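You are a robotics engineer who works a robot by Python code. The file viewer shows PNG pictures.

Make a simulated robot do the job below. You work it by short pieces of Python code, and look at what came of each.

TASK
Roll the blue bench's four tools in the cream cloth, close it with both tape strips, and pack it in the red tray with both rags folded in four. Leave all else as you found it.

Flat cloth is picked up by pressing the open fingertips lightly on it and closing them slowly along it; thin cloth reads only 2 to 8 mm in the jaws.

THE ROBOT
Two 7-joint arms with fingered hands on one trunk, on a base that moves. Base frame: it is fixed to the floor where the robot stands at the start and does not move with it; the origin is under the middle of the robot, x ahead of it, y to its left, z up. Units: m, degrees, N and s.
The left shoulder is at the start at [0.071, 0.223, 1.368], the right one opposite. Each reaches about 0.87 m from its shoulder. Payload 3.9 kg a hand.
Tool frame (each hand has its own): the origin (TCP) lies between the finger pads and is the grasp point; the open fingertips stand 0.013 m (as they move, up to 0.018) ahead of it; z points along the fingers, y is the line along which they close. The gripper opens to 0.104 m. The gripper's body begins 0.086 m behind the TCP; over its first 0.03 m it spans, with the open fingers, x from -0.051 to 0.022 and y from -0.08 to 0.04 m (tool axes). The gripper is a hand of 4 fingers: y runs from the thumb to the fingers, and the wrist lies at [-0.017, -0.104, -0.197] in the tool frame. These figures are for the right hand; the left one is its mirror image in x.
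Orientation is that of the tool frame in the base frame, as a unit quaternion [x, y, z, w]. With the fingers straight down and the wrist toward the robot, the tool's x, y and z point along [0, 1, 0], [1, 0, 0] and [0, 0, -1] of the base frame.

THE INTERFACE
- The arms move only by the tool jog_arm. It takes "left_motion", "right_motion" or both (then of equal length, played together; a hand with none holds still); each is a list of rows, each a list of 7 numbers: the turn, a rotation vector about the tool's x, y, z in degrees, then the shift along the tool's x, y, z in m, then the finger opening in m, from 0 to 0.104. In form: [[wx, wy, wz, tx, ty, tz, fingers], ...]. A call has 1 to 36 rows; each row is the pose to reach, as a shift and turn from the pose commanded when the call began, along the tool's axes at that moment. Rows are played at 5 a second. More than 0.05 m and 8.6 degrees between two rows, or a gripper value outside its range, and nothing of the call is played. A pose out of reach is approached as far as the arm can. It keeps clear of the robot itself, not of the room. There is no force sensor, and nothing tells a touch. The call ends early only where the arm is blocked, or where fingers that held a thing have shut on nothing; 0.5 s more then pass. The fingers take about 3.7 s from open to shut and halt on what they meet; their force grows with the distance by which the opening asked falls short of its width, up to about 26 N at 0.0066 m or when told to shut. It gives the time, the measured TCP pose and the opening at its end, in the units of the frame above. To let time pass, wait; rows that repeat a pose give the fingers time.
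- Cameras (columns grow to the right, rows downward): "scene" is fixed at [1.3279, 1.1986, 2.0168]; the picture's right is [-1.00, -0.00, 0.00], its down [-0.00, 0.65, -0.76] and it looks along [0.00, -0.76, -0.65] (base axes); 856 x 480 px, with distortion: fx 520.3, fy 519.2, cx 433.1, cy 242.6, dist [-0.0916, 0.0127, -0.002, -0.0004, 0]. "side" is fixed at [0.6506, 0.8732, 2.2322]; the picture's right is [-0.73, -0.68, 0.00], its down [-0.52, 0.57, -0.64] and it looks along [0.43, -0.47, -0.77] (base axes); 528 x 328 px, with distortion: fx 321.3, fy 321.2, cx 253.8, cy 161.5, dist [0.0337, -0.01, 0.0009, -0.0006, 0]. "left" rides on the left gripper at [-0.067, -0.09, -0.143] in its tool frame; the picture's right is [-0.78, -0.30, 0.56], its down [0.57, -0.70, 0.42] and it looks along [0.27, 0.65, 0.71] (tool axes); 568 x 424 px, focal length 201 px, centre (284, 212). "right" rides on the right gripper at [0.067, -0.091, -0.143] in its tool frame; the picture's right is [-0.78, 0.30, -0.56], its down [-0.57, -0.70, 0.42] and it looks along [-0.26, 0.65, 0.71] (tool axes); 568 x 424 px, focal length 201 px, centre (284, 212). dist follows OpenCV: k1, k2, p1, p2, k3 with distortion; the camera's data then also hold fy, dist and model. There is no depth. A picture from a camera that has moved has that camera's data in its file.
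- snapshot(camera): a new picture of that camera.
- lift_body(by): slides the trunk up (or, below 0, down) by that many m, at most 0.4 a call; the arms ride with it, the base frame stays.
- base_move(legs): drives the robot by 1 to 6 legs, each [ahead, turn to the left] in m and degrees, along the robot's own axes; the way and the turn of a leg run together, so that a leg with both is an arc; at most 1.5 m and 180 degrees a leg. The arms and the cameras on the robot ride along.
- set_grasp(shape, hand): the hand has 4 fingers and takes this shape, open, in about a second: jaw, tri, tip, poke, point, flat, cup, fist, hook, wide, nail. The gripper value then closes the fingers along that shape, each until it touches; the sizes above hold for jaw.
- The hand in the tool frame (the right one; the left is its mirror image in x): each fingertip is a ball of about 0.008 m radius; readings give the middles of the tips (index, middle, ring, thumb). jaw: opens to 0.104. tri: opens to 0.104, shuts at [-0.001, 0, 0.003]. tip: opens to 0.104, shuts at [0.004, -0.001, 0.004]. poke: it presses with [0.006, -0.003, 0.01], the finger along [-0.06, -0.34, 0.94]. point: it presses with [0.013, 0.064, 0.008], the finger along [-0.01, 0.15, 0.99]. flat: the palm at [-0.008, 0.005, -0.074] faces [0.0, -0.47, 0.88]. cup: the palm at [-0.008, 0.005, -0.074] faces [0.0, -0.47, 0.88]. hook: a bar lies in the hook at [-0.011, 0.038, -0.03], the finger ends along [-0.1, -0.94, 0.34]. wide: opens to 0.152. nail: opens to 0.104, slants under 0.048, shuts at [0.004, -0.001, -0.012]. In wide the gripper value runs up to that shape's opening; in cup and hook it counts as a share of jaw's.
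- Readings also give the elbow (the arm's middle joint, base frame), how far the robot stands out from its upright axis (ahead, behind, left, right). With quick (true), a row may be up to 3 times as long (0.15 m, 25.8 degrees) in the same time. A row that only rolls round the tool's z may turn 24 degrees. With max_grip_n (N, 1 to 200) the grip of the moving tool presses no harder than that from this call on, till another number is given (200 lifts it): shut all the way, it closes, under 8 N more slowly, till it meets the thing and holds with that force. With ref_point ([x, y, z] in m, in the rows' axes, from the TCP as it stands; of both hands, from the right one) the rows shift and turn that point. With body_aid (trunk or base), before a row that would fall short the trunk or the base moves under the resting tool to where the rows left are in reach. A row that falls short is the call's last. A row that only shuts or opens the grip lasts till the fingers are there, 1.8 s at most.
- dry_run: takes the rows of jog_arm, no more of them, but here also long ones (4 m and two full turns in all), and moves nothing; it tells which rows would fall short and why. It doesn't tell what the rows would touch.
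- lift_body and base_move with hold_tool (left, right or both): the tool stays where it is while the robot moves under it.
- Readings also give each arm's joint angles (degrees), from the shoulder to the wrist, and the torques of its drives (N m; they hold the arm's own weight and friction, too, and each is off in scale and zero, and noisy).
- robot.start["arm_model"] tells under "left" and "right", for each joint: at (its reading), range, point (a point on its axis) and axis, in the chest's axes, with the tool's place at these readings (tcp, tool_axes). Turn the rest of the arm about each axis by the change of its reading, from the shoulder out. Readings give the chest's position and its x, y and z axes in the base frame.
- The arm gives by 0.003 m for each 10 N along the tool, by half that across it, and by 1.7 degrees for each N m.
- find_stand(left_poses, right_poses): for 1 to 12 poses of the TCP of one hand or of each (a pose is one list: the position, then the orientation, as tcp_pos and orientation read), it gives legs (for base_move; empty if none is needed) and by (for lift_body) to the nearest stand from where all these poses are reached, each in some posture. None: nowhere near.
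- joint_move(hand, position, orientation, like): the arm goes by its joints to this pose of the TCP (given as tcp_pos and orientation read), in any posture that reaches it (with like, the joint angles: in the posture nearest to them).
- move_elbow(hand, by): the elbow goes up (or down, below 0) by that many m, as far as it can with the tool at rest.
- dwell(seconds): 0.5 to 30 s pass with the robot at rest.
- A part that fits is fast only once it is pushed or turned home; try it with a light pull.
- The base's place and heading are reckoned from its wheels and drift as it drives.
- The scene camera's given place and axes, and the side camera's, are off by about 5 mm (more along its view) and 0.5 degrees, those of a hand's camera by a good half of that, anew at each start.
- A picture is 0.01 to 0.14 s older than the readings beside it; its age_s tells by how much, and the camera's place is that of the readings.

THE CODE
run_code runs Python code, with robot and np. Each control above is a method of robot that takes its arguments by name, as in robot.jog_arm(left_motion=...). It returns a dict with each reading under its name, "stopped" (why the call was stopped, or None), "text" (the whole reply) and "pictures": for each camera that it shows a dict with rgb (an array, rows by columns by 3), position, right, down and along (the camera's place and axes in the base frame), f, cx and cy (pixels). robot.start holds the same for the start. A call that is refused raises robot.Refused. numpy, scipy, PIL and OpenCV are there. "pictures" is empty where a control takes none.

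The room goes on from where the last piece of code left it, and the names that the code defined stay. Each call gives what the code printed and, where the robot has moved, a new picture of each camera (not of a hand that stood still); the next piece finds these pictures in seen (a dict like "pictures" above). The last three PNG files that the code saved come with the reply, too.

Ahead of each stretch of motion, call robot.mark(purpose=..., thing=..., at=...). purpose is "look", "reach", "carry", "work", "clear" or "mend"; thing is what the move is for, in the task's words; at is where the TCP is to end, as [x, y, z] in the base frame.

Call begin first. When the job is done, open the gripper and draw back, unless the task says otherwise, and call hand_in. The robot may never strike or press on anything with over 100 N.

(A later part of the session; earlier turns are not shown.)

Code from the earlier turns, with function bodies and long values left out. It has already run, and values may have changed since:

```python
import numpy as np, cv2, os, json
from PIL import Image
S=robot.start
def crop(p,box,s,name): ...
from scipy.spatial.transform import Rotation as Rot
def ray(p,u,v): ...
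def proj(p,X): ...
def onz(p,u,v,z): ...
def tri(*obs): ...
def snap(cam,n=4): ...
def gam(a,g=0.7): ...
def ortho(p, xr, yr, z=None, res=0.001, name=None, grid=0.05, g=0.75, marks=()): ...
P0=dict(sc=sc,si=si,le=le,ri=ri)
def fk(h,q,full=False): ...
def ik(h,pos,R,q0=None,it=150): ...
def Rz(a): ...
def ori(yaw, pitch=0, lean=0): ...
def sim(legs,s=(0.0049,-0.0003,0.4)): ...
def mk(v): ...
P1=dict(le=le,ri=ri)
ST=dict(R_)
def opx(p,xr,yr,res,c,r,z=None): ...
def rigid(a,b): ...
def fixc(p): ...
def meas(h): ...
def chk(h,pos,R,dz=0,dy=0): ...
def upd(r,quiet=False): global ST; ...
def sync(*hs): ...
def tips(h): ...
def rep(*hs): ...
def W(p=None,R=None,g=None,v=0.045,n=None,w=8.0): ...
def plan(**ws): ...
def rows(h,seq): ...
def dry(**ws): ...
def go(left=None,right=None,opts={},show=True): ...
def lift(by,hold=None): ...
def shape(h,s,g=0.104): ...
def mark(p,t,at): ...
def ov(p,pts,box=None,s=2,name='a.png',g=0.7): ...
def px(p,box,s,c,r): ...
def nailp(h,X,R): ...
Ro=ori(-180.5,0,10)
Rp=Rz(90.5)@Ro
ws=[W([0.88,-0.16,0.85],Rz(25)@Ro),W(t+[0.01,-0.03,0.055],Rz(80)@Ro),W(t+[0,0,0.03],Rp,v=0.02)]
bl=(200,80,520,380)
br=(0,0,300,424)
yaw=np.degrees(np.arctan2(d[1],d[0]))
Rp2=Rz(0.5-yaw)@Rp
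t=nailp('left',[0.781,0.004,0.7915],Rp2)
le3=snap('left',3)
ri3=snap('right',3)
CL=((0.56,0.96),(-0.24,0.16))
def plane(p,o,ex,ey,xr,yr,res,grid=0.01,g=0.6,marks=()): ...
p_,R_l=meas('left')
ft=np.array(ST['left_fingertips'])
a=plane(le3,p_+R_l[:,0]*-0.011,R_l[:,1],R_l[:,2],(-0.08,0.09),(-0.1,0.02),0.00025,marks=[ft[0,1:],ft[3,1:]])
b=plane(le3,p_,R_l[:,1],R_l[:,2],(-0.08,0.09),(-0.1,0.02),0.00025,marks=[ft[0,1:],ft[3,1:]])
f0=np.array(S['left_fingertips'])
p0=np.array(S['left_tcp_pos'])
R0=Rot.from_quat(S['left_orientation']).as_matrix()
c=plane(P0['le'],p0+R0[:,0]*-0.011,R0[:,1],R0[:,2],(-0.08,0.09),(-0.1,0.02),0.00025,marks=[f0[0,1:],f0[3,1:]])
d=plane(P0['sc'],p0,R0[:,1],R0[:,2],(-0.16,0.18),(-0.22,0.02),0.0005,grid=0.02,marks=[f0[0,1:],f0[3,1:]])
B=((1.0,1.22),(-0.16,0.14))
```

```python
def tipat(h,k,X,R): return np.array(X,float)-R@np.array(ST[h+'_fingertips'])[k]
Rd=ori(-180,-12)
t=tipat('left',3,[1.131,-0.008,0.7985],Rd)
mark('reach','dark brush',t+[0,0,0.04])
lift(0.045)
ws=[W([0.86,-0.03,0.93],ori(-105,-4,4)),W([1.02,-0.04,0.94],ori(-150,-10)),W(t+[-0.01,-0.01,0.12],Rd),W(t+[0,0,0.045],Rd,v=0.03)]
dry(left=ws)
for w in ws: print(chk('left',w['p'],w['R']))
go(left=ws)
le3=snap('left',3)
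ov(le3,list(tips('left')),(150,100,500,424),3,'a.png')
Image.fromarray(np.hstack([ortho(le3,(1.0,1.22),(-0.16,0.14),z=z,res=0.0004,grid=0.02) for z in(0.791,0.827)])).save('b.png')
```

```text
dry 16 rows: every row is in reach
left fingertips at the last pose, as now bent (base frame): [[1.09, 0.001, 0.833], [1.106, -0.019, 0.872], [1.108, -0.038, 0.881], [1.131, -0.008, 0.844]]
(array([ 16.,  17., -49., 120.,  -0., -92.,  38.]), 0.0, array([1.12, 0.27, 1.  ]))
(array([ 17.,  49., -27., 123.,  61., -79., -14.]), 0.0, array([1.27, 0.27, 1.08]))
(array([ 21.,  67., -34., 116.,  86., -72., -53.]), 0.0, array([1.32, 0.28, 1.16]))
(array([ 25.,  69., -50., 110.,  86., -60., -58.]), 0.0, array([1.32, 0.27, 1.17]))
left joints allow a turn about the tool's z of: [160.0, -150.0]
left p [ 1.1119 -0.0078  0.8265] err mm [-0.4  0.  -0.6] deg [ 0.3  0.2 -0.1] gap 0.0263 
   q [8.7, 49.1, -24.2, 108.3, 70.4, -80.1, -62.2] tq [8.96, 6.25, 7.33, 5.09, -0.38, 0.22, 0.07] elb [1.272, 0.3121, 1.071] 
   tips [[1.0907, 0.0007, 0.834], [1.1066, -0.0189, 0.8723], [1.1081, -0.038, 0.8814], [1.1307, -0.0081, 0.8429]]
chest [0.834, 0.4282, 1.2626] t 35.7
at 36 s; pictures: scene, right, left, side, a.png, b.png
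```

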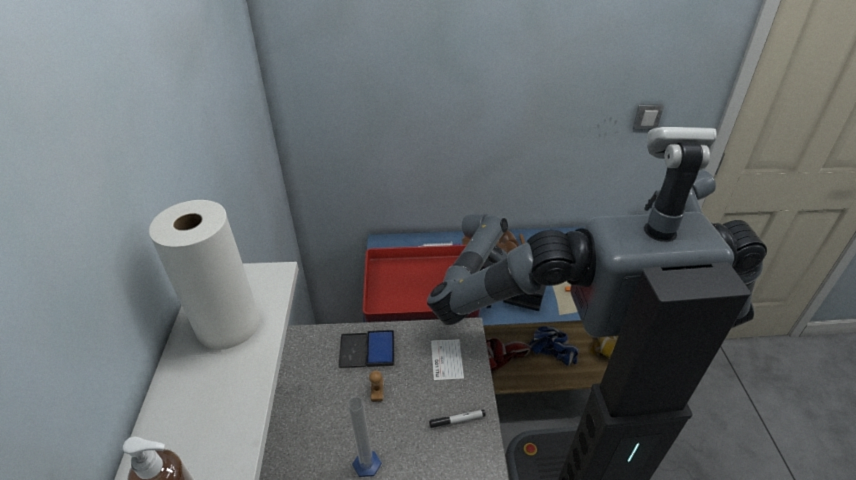

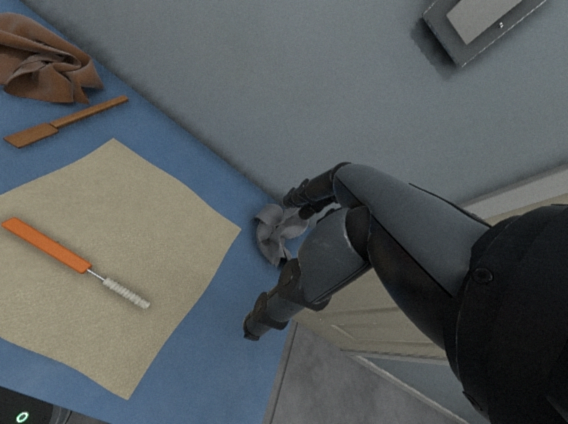

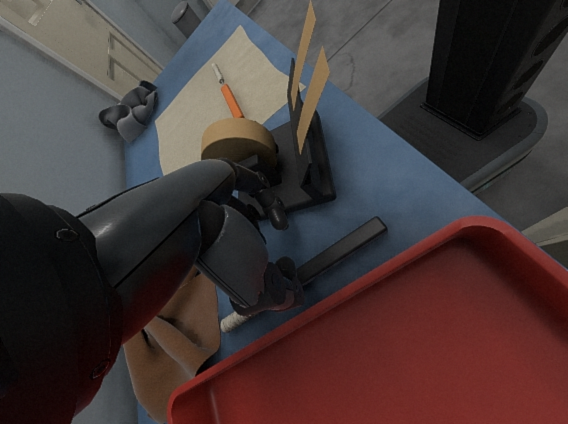

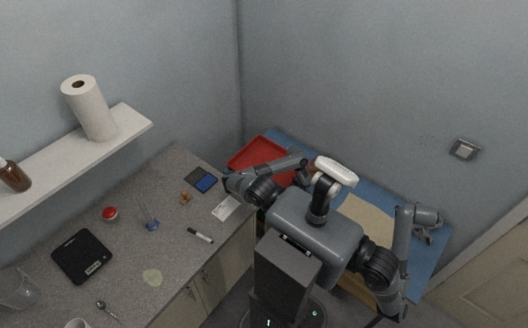

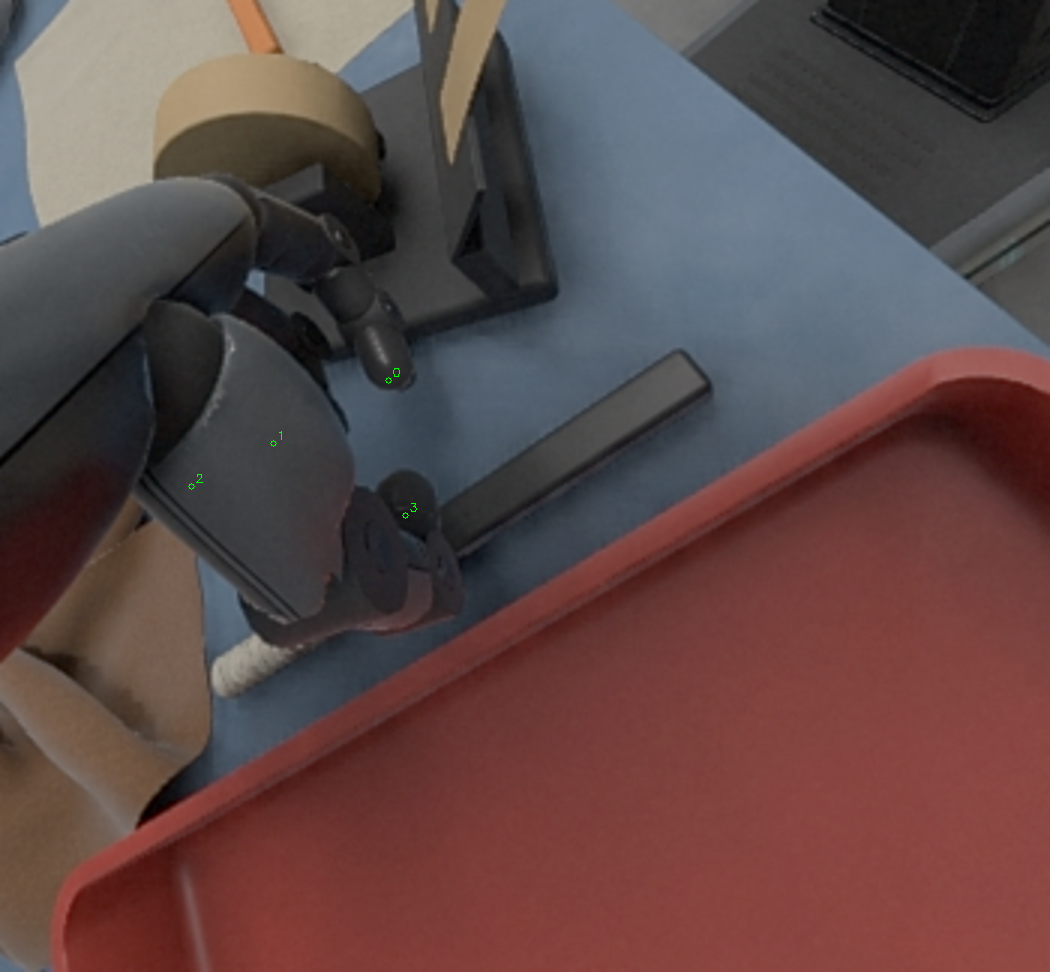

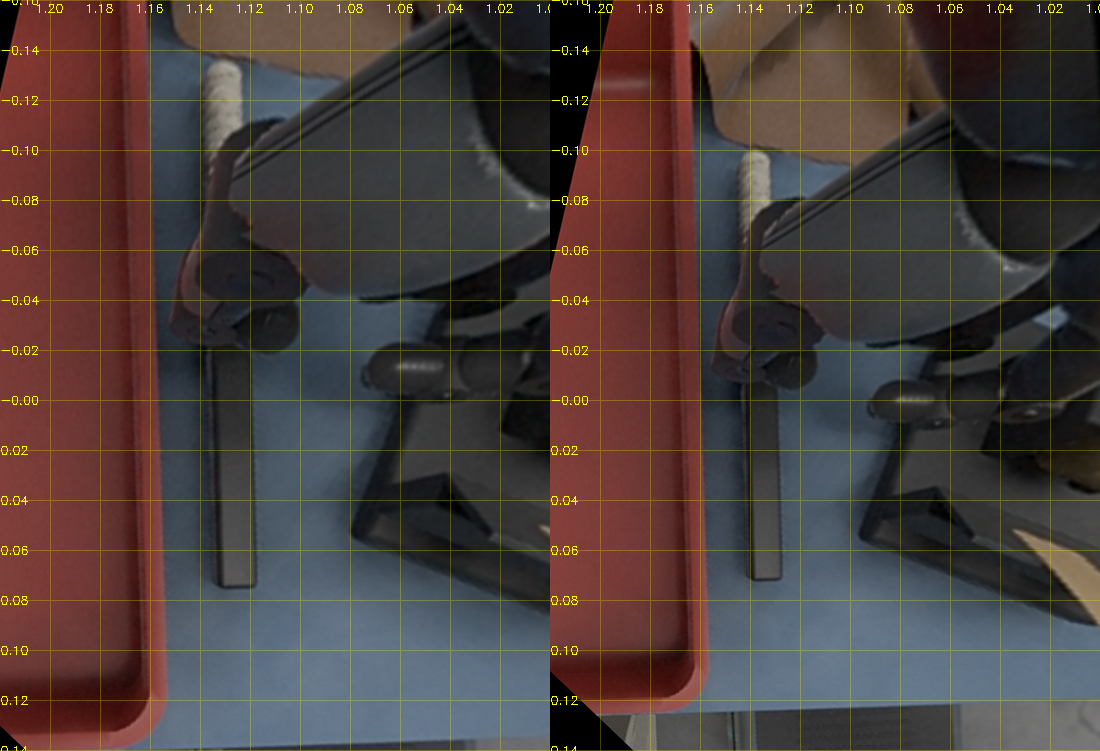

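```python
Rd=ori(-180,-8)
t=tipat('left',3,[1.1255,-0.006,0.7968],Rd)
mark('work','dark brush',t+[-0.02,0,0])
go(left=[W(t+[0,0,0.012],Rd,v=0.02),W(t,v=0.006)]);print(ST['left_fingertips'])
Rd2=ori(-180,-3)
t2=tipat('left',3,[1.1045,-0.008,0.7968],Rd2)
go(left=[W(t2,Rd2,v=0.005)]);print(ST['left_fingertips'])
le3=snap('left',3)
ov(le3,list(tips('left')),(150,100,500,424),3,'a.png')
Image.fromarray(np.hstack([ortho(le3,(1.0,1.22),(-0.16,0.14),z=z,res=0.0004,grid=0.02) for z in(0.791,0.827)])).save('b.png')
```

```text
left joints allow a turn about the tool's z of: [180.0, -120.0]
left p [ 1.1063 -0.0072  0.7863] err mm [ 0.6 -1.4  4.6] deg [-0.1  0.6 -0. ] gap 0.0252 
   q [7.9, 45.9, -25.1, 101.6, 72.2, -75.6, -69.0] tq [5.08, 2.78, 2.79, 3.86, 0.49, 0.0, -0.03] elb [1.26, 0.3139, 1.059] 
   tips [[1.0873, 0.002, 0.797], [1.1046, -0.018, 0.8325], [1.1067, -0.0371, 0.8415], [1.125, -0.0071, 0.8025]]
chest [0.8341, 0.429, 1.2627] t 36.9
[[-0.0092, 0.0175, -0.0131], [0.0109, -0.0042, -0.046], [0.03, -0.0075, -0.0546], [-0.0001, -0.0206, -0.0137]]
left joints allow a turn about the tool's z of: [150.0, -120.0]
left p [ 1.0916 -0.0099  0.7871] err mm [ 7.  -1.8  5.1] deg [-0.2  0.3 -0.2] gap 0.0241 
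   q [8.1, 44.4, -24.0, 100.2, 75.7, -75.3, -71.1] tq [5.52, -2.22, -0.05, 6.36, 2.22, 0.92, 0.16] elb [1.255, 0.3128, 1.0541] 
   tips [[1.0756, -0.0019, 0.7989], [1.0936, -0.0206, 0.8333], [1.0965, -0.0397, 0.8421], [1.1128, -0.0091, 0.8016]]
chest [0.8356, 0.4297, 1.2627] t 38.4
[[-0.0079, 0.0155, -0.0126], [0.0109, -0.0042, -0.046], [0.03, -0.0075, -0.0546], [-0.0008, -0.0219, -0.0135]]
at 39 s; pictures: scene, left, side, a.png, b.png
```

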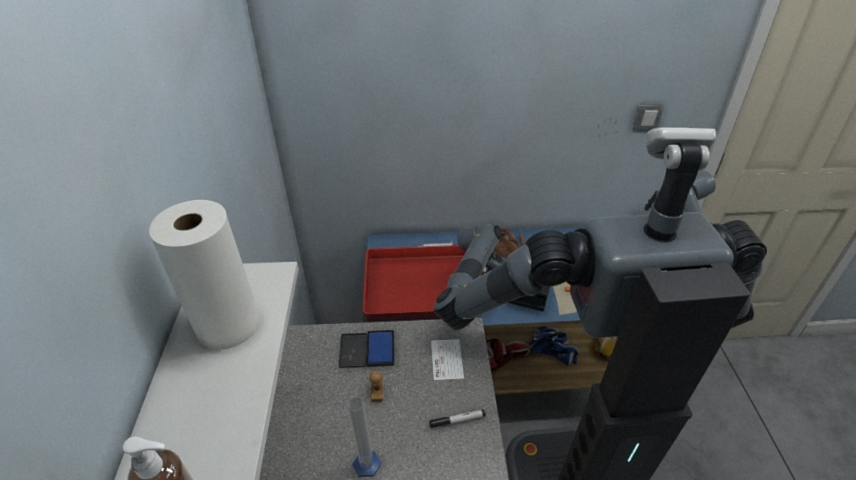

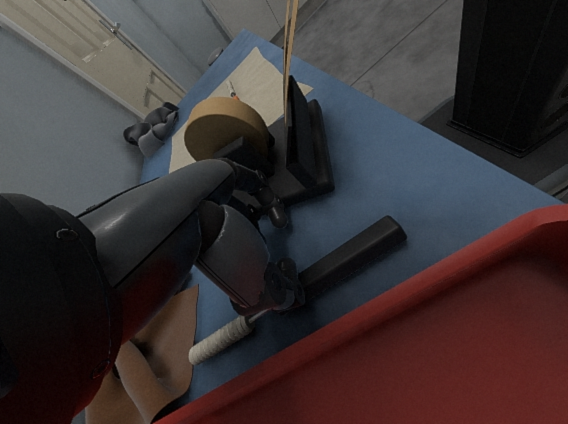

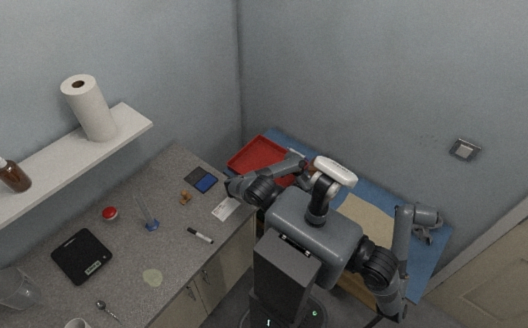

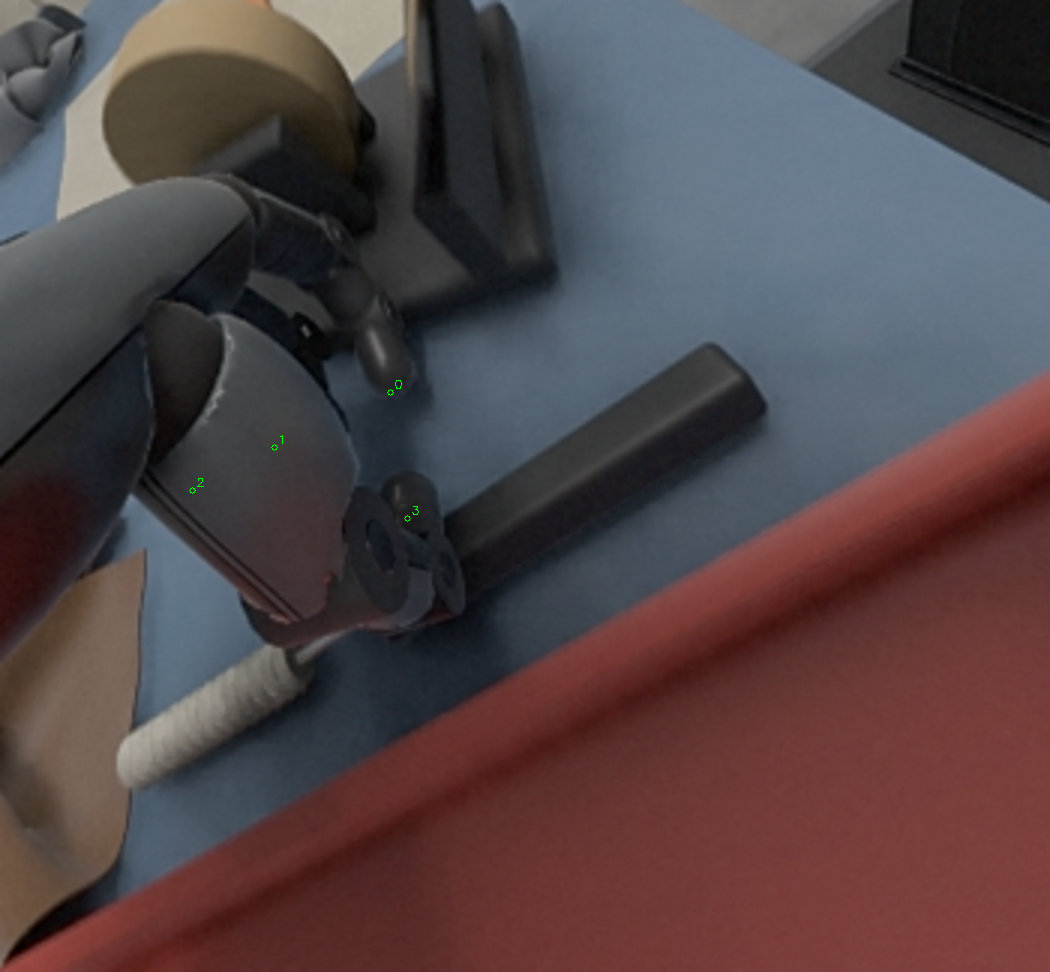

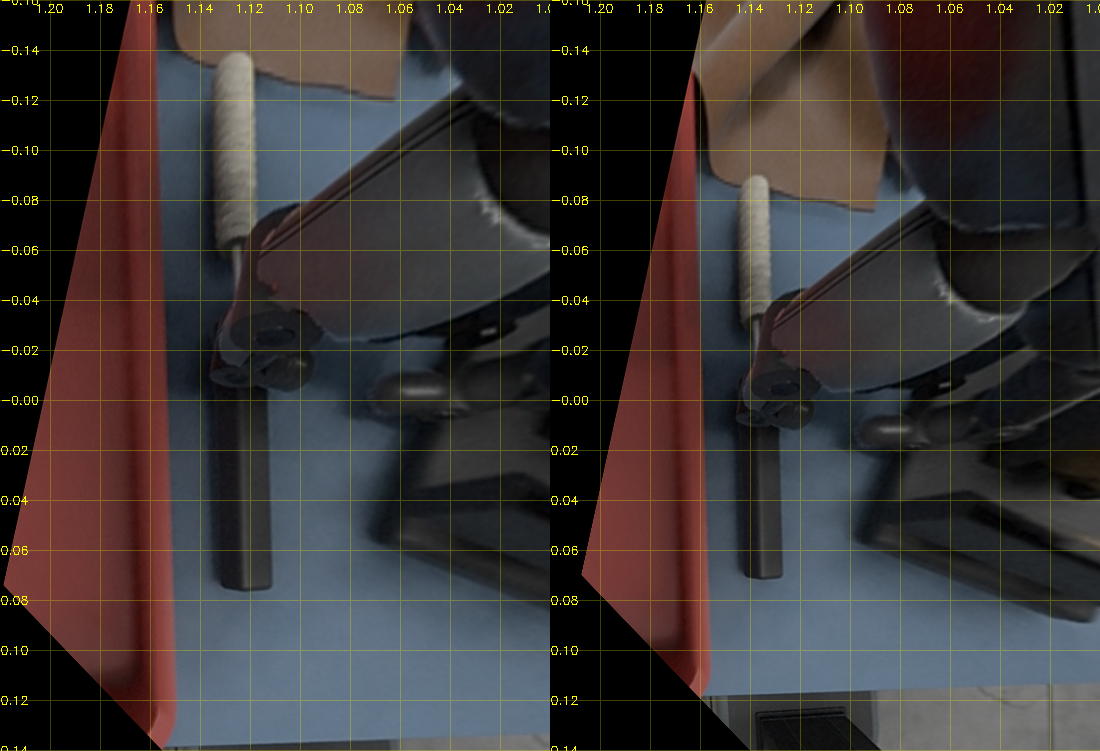

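```python
Rd3=ori(-180,2)
t3=np.array([1.102,-0.009,0.801])-Rd3@np.array([0,-0.0105,-0.0125])
mark('work','dark brush',t3)
go(left=[W(t3,Rd3,0.004,n=5),W(n=1)]);print(ST['left_fingertips'])
le3=snap('left',3)
ov(le3,list(tips('left')),(150,100,500,424),3,'a.png')
Image.fromarray(np.hstack([ortho(le3,(1.0,1.22),(-0.16,0.14),z=z,res=0.0004,grid=0.02) for z in(0.791,0.782)])).save('b.png')
```

```text
left joints allow a turn about the tool's z of: [140.0, -120.0]
left p [ 1.0912 -0.0084  0.7888] err mm [ 0.1  0.6 -0.1] deg [ 0.2  0.1 -0. ] gap 0.0065 
   q [7.2, 44.1, -21.3, 98.2, 81.2, -75.7, -75.3] tq [9.57, 6.15, 6.67, 5.55, 0.01, 0.16, 0.03] elb [1.255, 0.3162, 1.0531] 
   tips [[1.0842, -0.0005, 0.8018], [1.0971, -0.0194, 0.8346], [1.1007, -0.0386, 0.843], [1.104, -0.0076, 0.8019]]
chest [0.834, 0.4283, 1.2627] t 40.8
[[-0.0079, 0.0075, -0.0127], [0.0109, -0.0042, -0.046], [0.03, -0.0075, -0.0546], [-0.0008, -0.0123, -0.0136]]
at 41 s; pictures: scene, left, side, a.png, b.png
```

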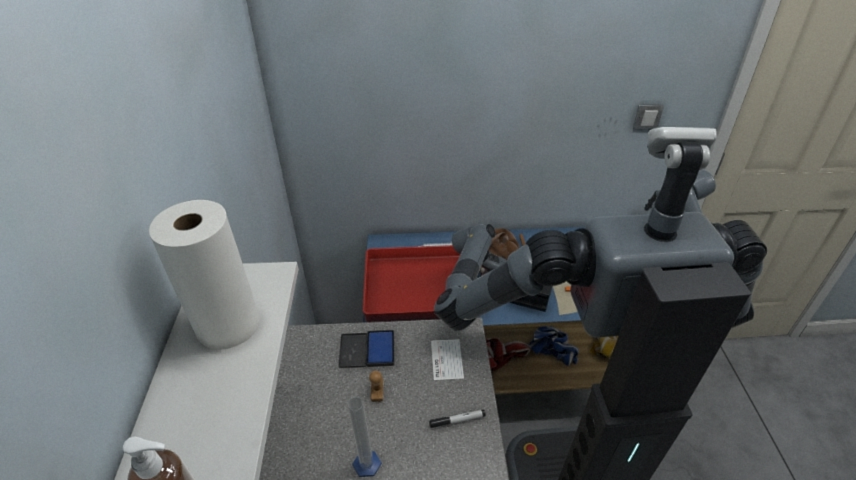

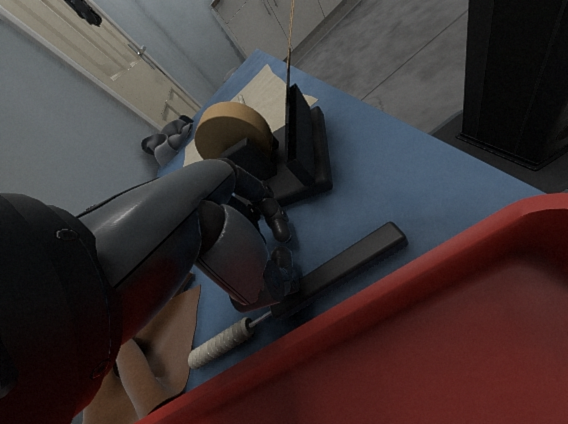

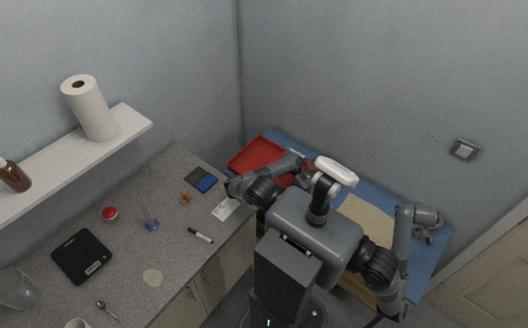

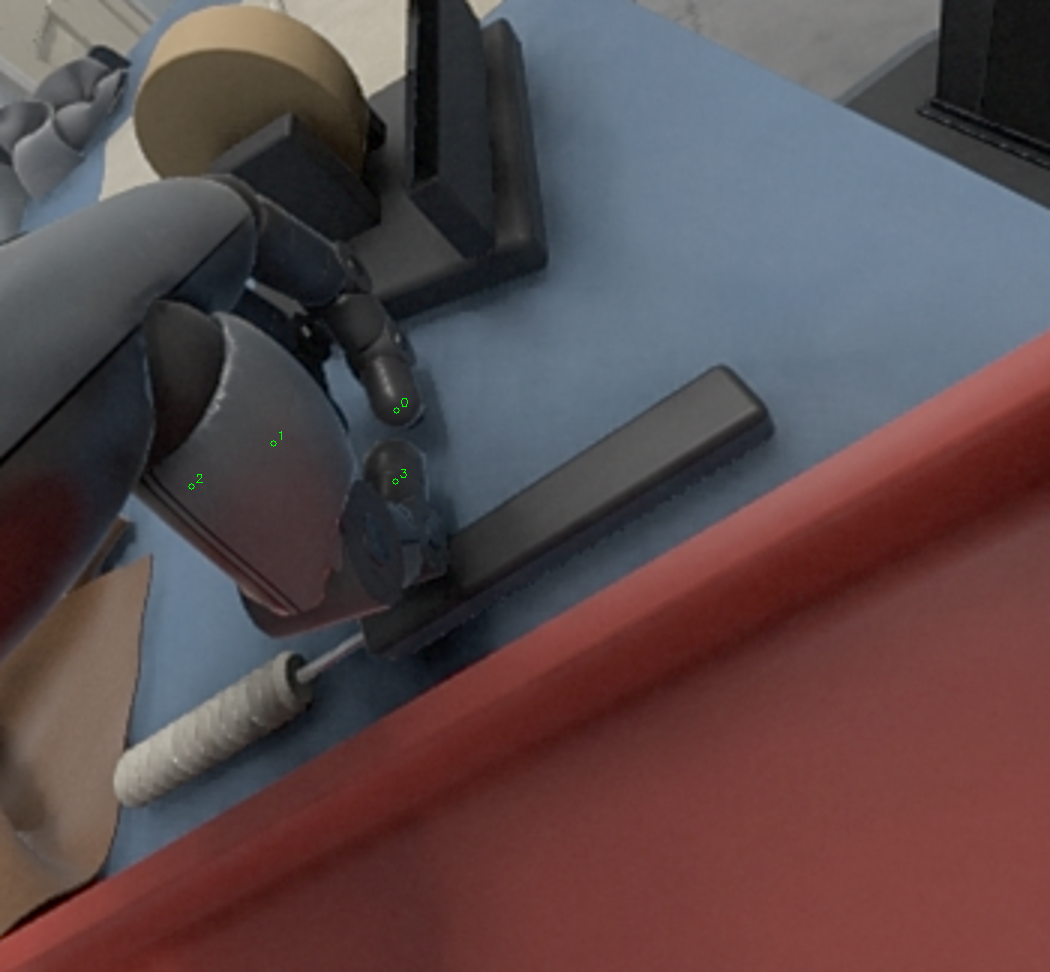

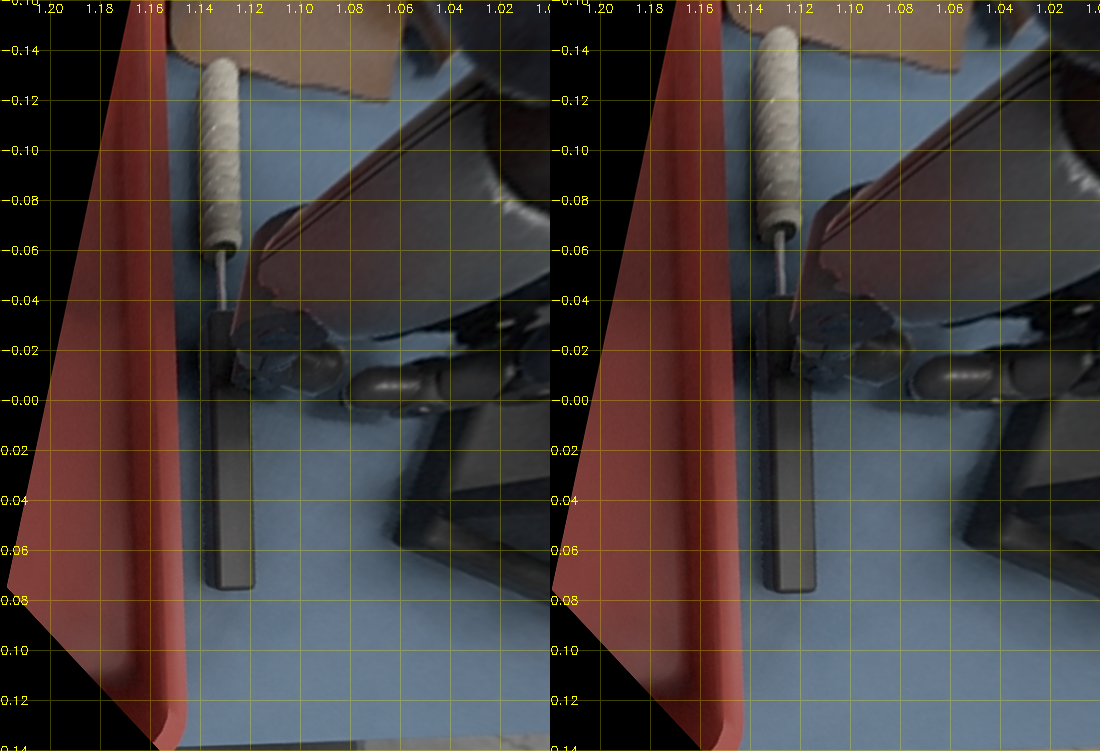

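```python
Rd=ori(-160,0)
mark('mend','dark brush',[1.098,-0.014,0.84])
go(left=[W([1.098,-0.012,0.83],v=0.025),W([1.098,-0.014,0.87],Rd)],show=False)
shape('left','tri')
go(left=[W([1.098,-0.014,0.85],Rd,0.08,n=4)]);print(ST['left_fingertips'])
le3=snap('left',3)
ov(le3,list(tips('left')),(150,100,500,424),3,'a.png')
Image.fromarray(np.hstack([ortho(le3,(0.98,1.2),(-0.16,0.14),z=z,res=0.0004,grid=0.02,marks=tips('left')) for z in(0.791,0.827)])).save('b.png')
```

```text
left joints allow a turn about the tool's z of: [170.0, -150.0]
left joints allow a turn about the tool's z of: [170.0, -140.0]
left p [ 1.0981 -0.0134  0.8494] err mm [ 0.1  0.6 -0.6] deg [-0.   0.2 -0. ] gap 0.0806 
   q [-0.1, 48.1, -14.5, 113.2, 74.0, -69.9, -50.0] tq [7.97, 6.12, 6.85, 6.03, -0.17, 0.47, 0.08] elb [1.272, 0.3519, 1.0641] 
   tips [[1.0473, -0.0197, 0.8457], [1.0567, -0.0409, 0.8454], [1.1155, -0.039, 0.904], [1.1439, 0.0033, 0.8462]]
chest [0.8342, 0.4283, 1.2627] t 44.7
[[-0.0114, 0.0499, 0.0038], [0.0117, 0.0483, 0.0041], [0.03, -0.0075, -0.0546], [-0.0001, -0.0488, 0.0031]]
at 45 s; pictures: scene, left, side, a.png, b.png
```

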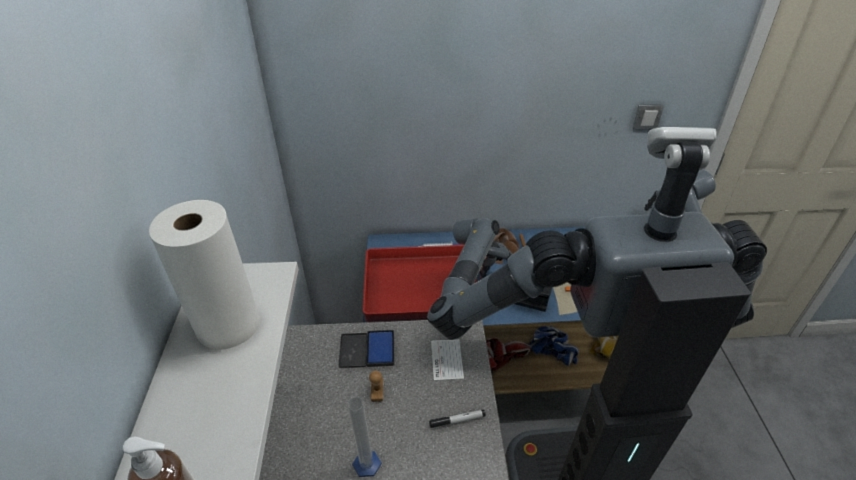

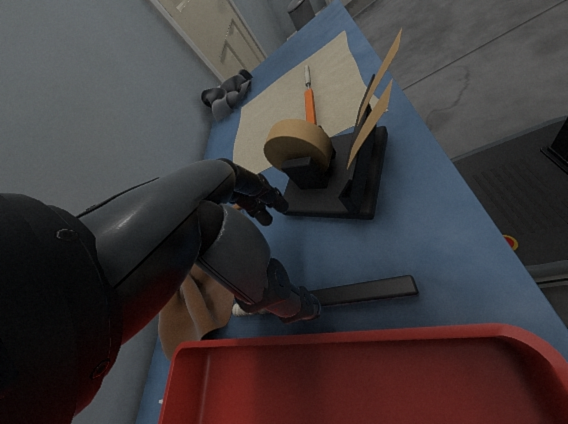

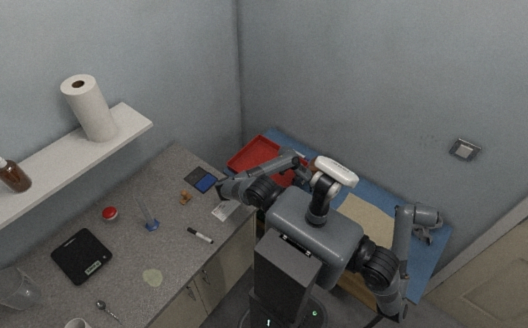

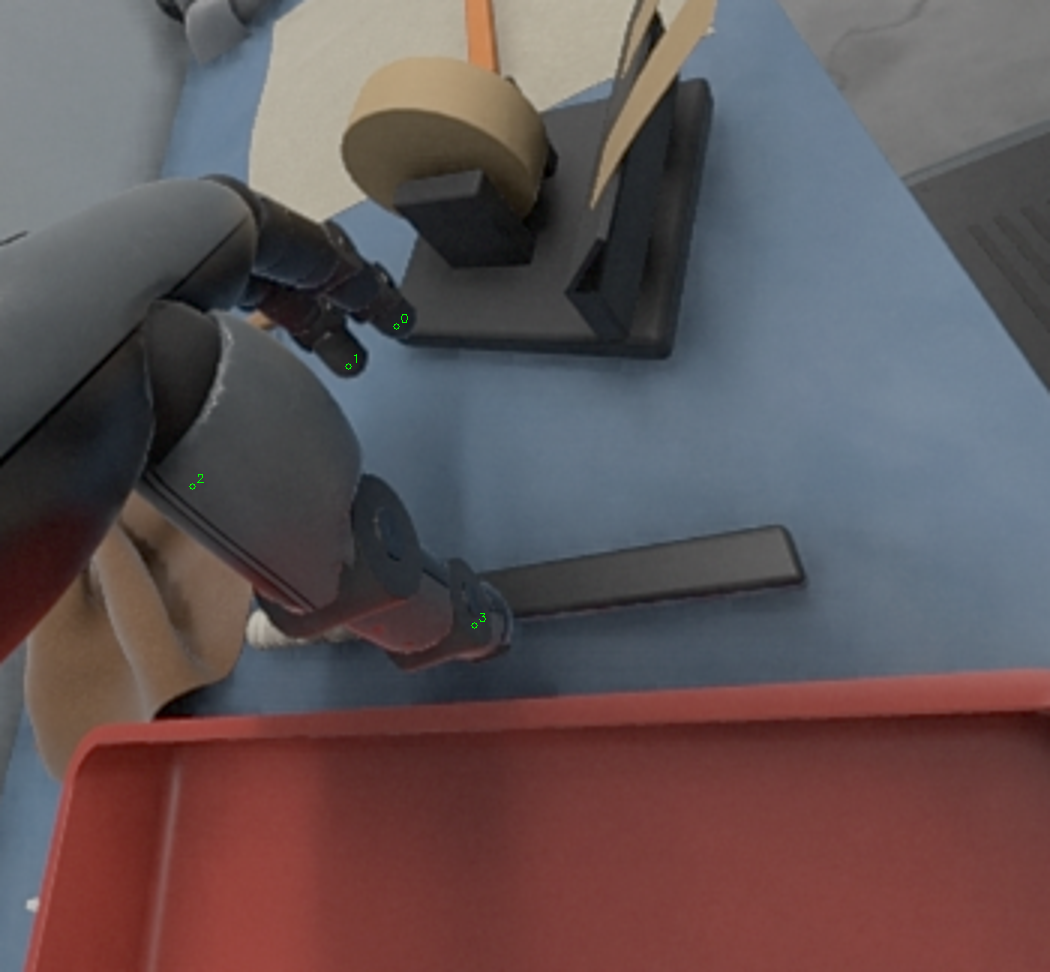

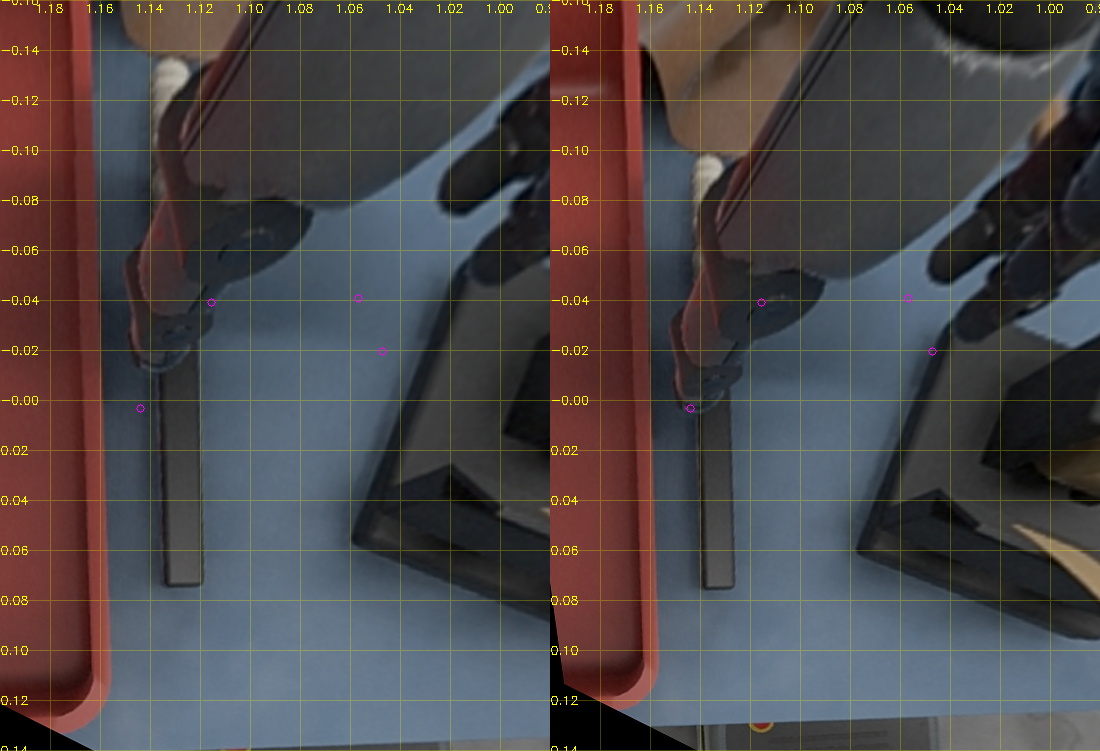

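```python
mark('reach','dark brush',[1.104,0.0,0.793])
go(left=[W([1.098,-0.014,0.81],v=0.02),W([1.098,-0.014,0.7935],v=0.008)])
go(left=[W([1.104,-0.002,0.7935],ori(-179),0.022,n=10)],opts=dict(max_grip_n=7));print(ST['left_fingertips'])
le3=snap('left',3)
ov(le3,list(tips('left')),(150,100,500,424),3,'a.png')
```

```text
left joints allow a turn about the tool's z of: [160.0, -110.0]
left p [ 1.0978 -0.0134  0.7931] err mm [-0.2  0.6 -0.4] deg [-0.   0.2 -0. ] gap 0.0799 
   q [0.1, 43.8, -18.2, 105.4, 71.1, -66.1, -56.0] tq [7.77, 5.52, 6.47, 6.0, -0.23, 0.39, 0.06] elb [1.255, 0.35, 1.0479] 
   tips [[1.0487, -0.0197, 0.7893], [1.0564, -0.0409, 0.7891], [1.1152, -0.039, 0.8477], [1.1436, 0.0033, 0.7899]]
chest [0.8341, 0.4283, 1.2628] t 46.2
left joints allow a turn about the tool's z of: [150.0, -130.0]
left p [ 1.1036 -0.0016  0.7929] err mm [-0.4  0.4 -0.6] deg [ 0.2  0.2 -0.1] gap 0.0238 
   q [5.6, 46.0, -20.7, 100.6, 80.3, -75.6, -73.6] tq [8.56, 6.65, 6.62, 5.31, 0.02, 0.26, 0.07] elb [1.2619, 0.3251, 1.058] 
   tips [[1.0854, 0.0062, 0.7892], [1.0851, -0.0129, 0.7895], [1.1117, -0.0316, 0.8474], [1.1243, -0.002, 0.7893]]
chest [0.8341, 0.4282, 1.2628] t 48.7
[[-0.0081, 0.0181, 0.0038], [0.011, 0.0187, 0.0034], [0.03, -0.0075, -0.0546], [0.0007, -0.0207, 0.0035]]
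at 49 s; pictures: scene, left, side, a.png
```

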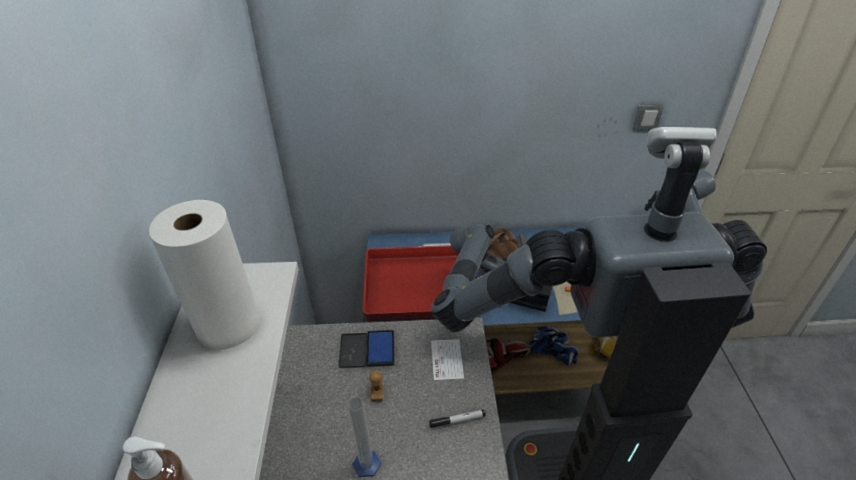

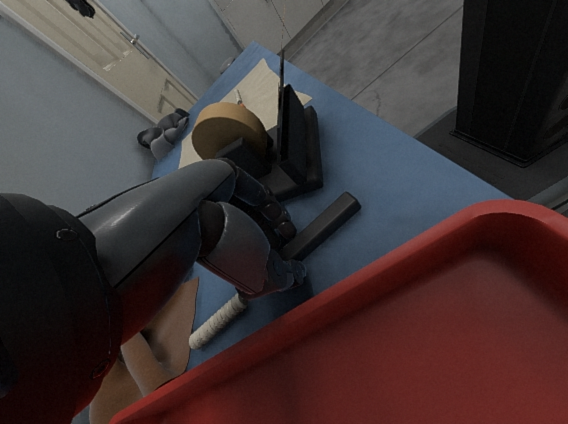

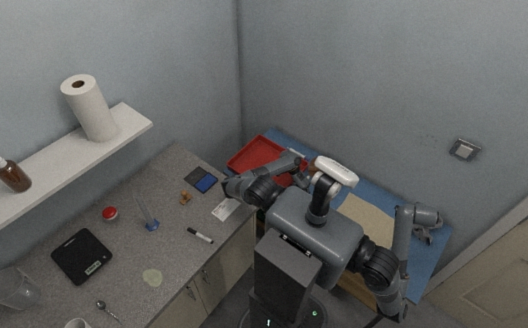

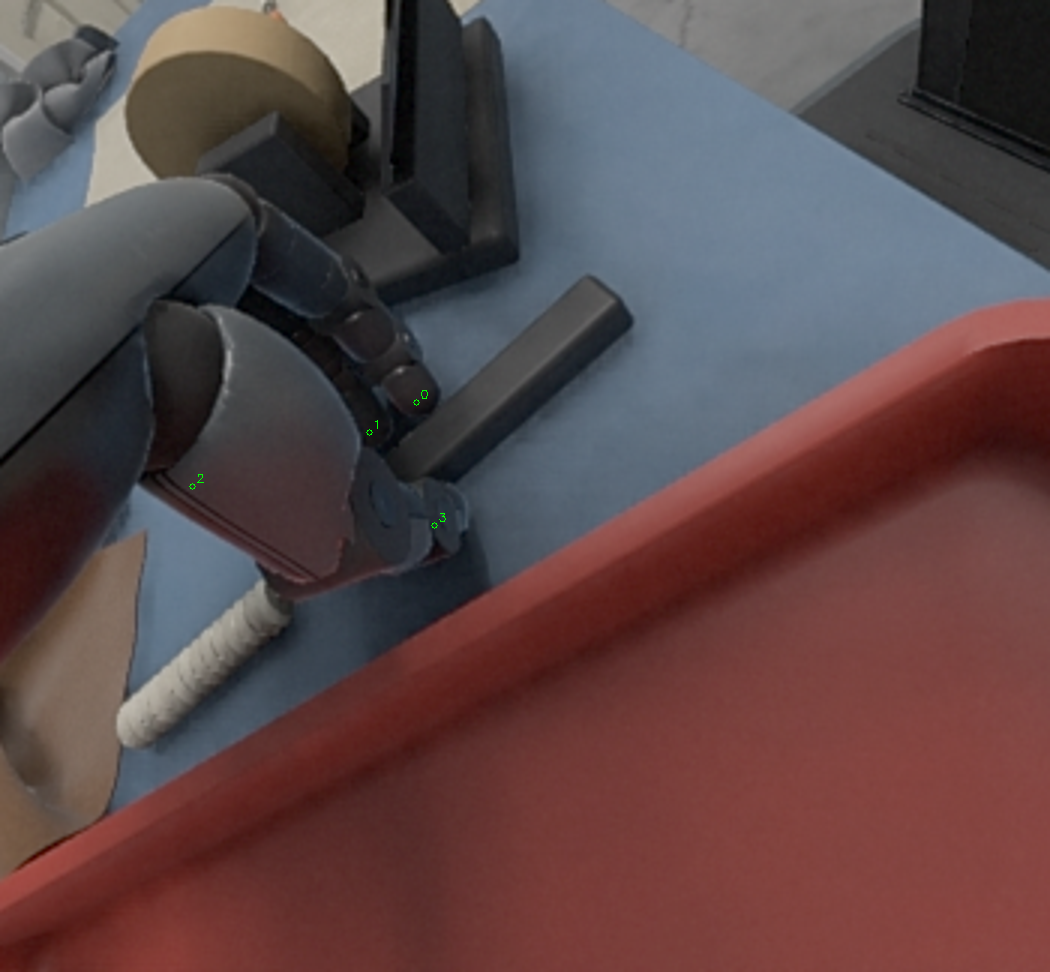

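```python
r=go(left=[W([1.104,-0.002,0.7928],g=0.0),W(n=2)],opts=dict(max_grip_n=7))
if ST['left_finger_gap']>0.007:
    t=np.array([0.722,0.026,0.803])
    mark('carry','dark brush',t)
    ws=[W([1.104,-0.002,0.82],v=0.01),W([1.104,-0.01,0.88],v=0.03),W([1.07,-0.08,0.925],ori(-170)),W([0.90,-0.08,0.925],ori(-125)),W([0.77,-0.02,0.88],ori(-96)),W(t+[0,0,0.035],ori(-92),v=0.03)]
    dry(left=ws);go(left=ws)
le3=snap('left',3);ri3=snap('right',3)
ov(le3,list(tips('left')),(200,80,520,380),3,'a.png');ov(ri3,list(tips('left')),(0,124,300,424),3,'b.png');
```

```text
left joints allow a turn about the tool's z of: [150.0, -130.0]
left p [ 1.1037 -0.0017  0.7926] err mm [-0.3  0.3 -0.2] deg [ 0.2  0.2 -0. ] gap 0.0101 
   q [5.6, 46.0, -20.7, 100.5, 80.3, -75.5, -73.6] tq [8.89, 6.41, 6.56, 5.4, -0.1, 0.16, 0.01] elb [1.2619, 0.3251, 1.058] 
   tips [[1.0894, 0.0062, 0.7882], [1.0914, -0.0139, 0.7877], [1.1116, -0.0319, 0.855], [1.1191, -0.0015, 0.789]]
chest [0.8341, 0.4283, 1.2628] t 50.5
dry 21 rows: every row is in reach
left fingertips at the last pose, as now bent (base frame): [[0.713, 0.013, 0.834], [0.732, 0.013, 0.835], [0.752, 0.032, 0.901], [0.722, 0.042, 0.836]]
left joints allow a turn about the tool's z of: [200.0, -20.0]
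left p [0.7215 0.0259 0.8391] err mm [-0.5 -0.1  1.1] deg [ 0.1  0.1 -0.3] gap 0.0094 
   q [17.5, 4.5, -71.7, 96.7, -17.6, -85.4, 72.6] tq [6.93, -6.43, 3.45, 7.55, -1.24, 0.34, -0.03] elb [1.055, 0.2711, 0.989] 
   tips [[0.7128, 0.012, 0.8346], [0.7313, 0.0144, 0.8354], [0.7518, 0.0285, 0.9027], [0.7222, 0.0413, 0.8355]]
chest [0.8342, 0.4282, 1.2632] t 55.3
at 55 s; pictures: scene, left, side, a.png, b.png
```

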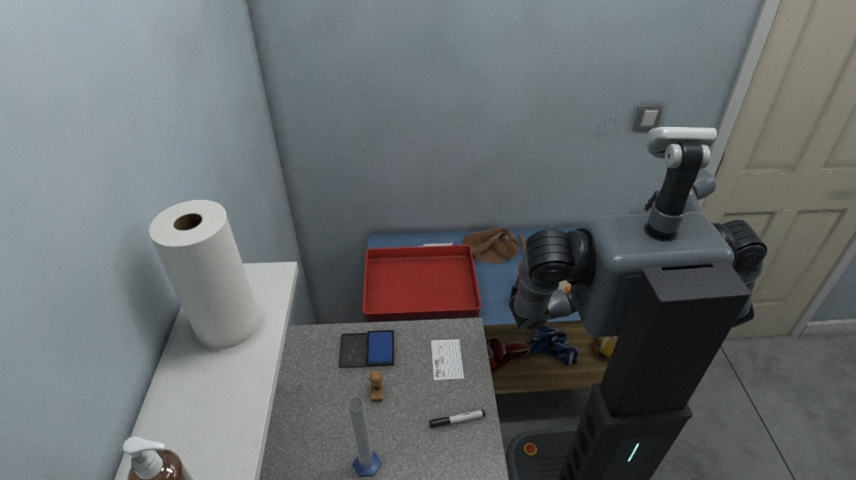

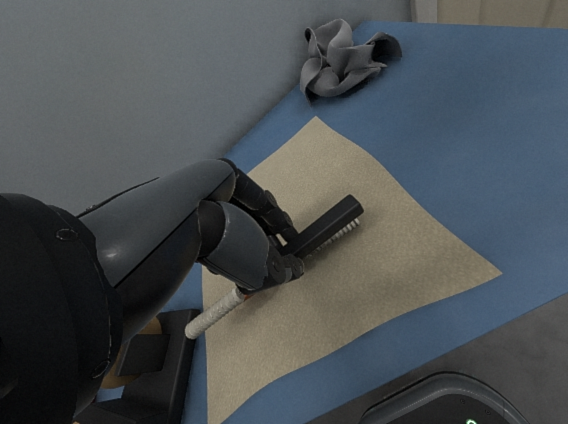

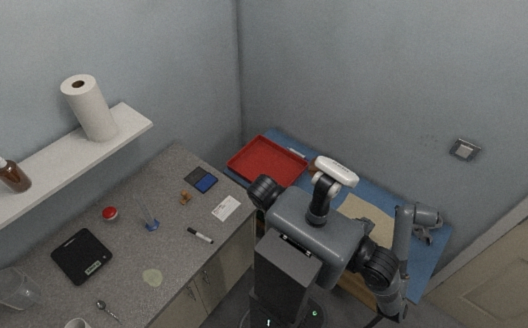

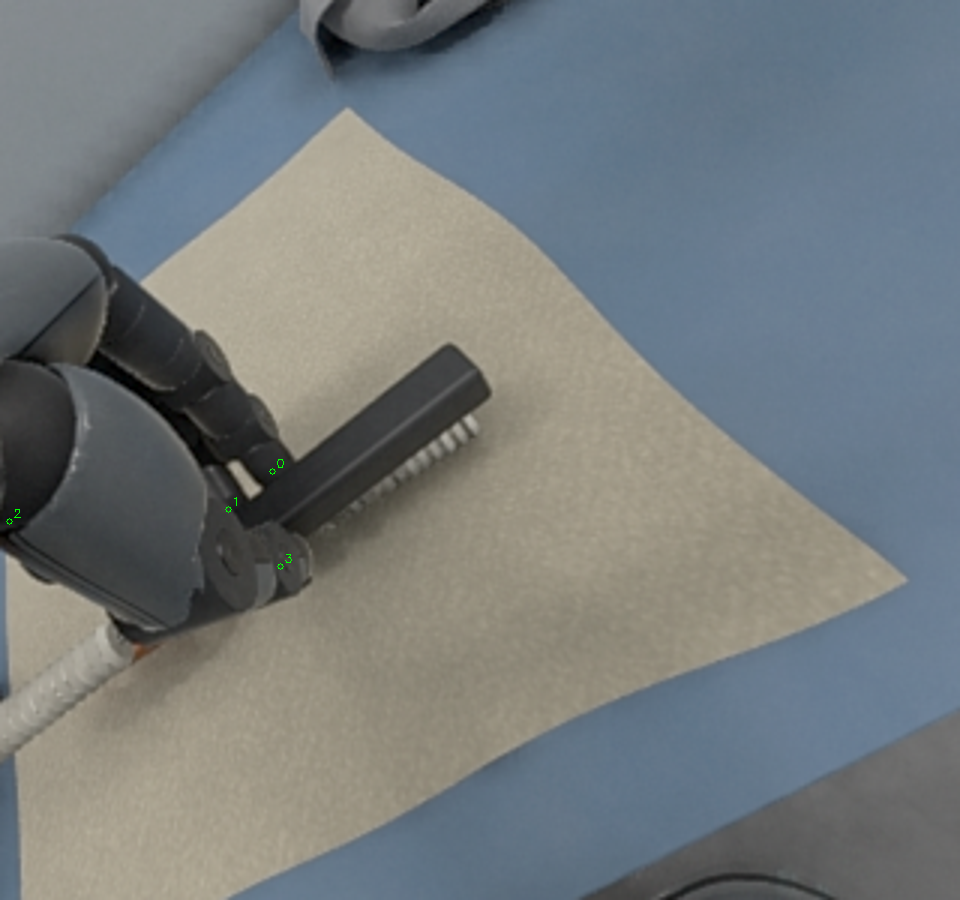

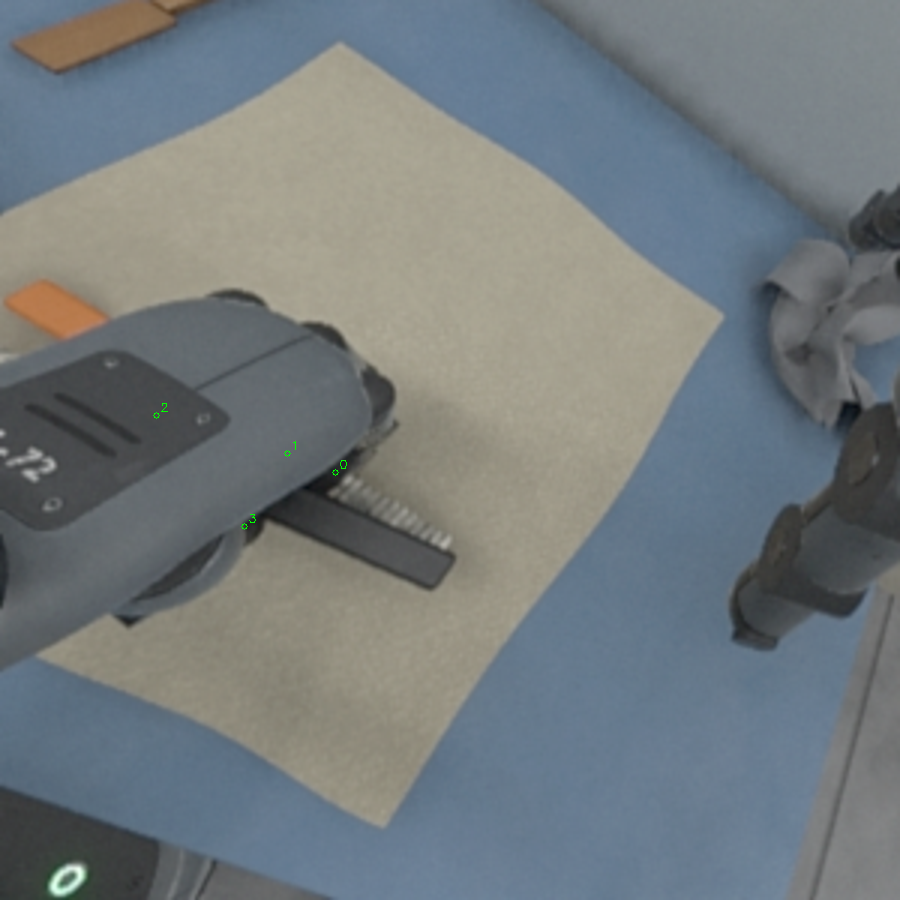

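```python
br=(0,124,300,424)
a=tri(px(le3,bl,3,452,345),px(ri3,br,3,456,557));b=tri(px(le3,bl,3,488,378),px(ri3,br,3,433,588));print(a,b)
e=(a[0]+b[0])/2;g=np.array([0.722,0.0272,0]);yaw=np.degrees(np.arctan2(g[1]-e[1],g[0]-e[0]));print(yaw,onz(le3,192,330,0.832))
Image.fromarray(np.hstack([ortho(p,*CL,z=0.836,res=0.0006) for p in(le3,ri3)])).save('a.png')
```

```text
(array([0.6492, 0.0186, 0.8411]), [0.0018, 0.0018]) (array([0.6482, 0.0317, 0.8381]), [0.0024, 0.0024])
1.601988251736546 [0.8584 0.032  0.832 ]
at 55 s; pictures: a.png
```

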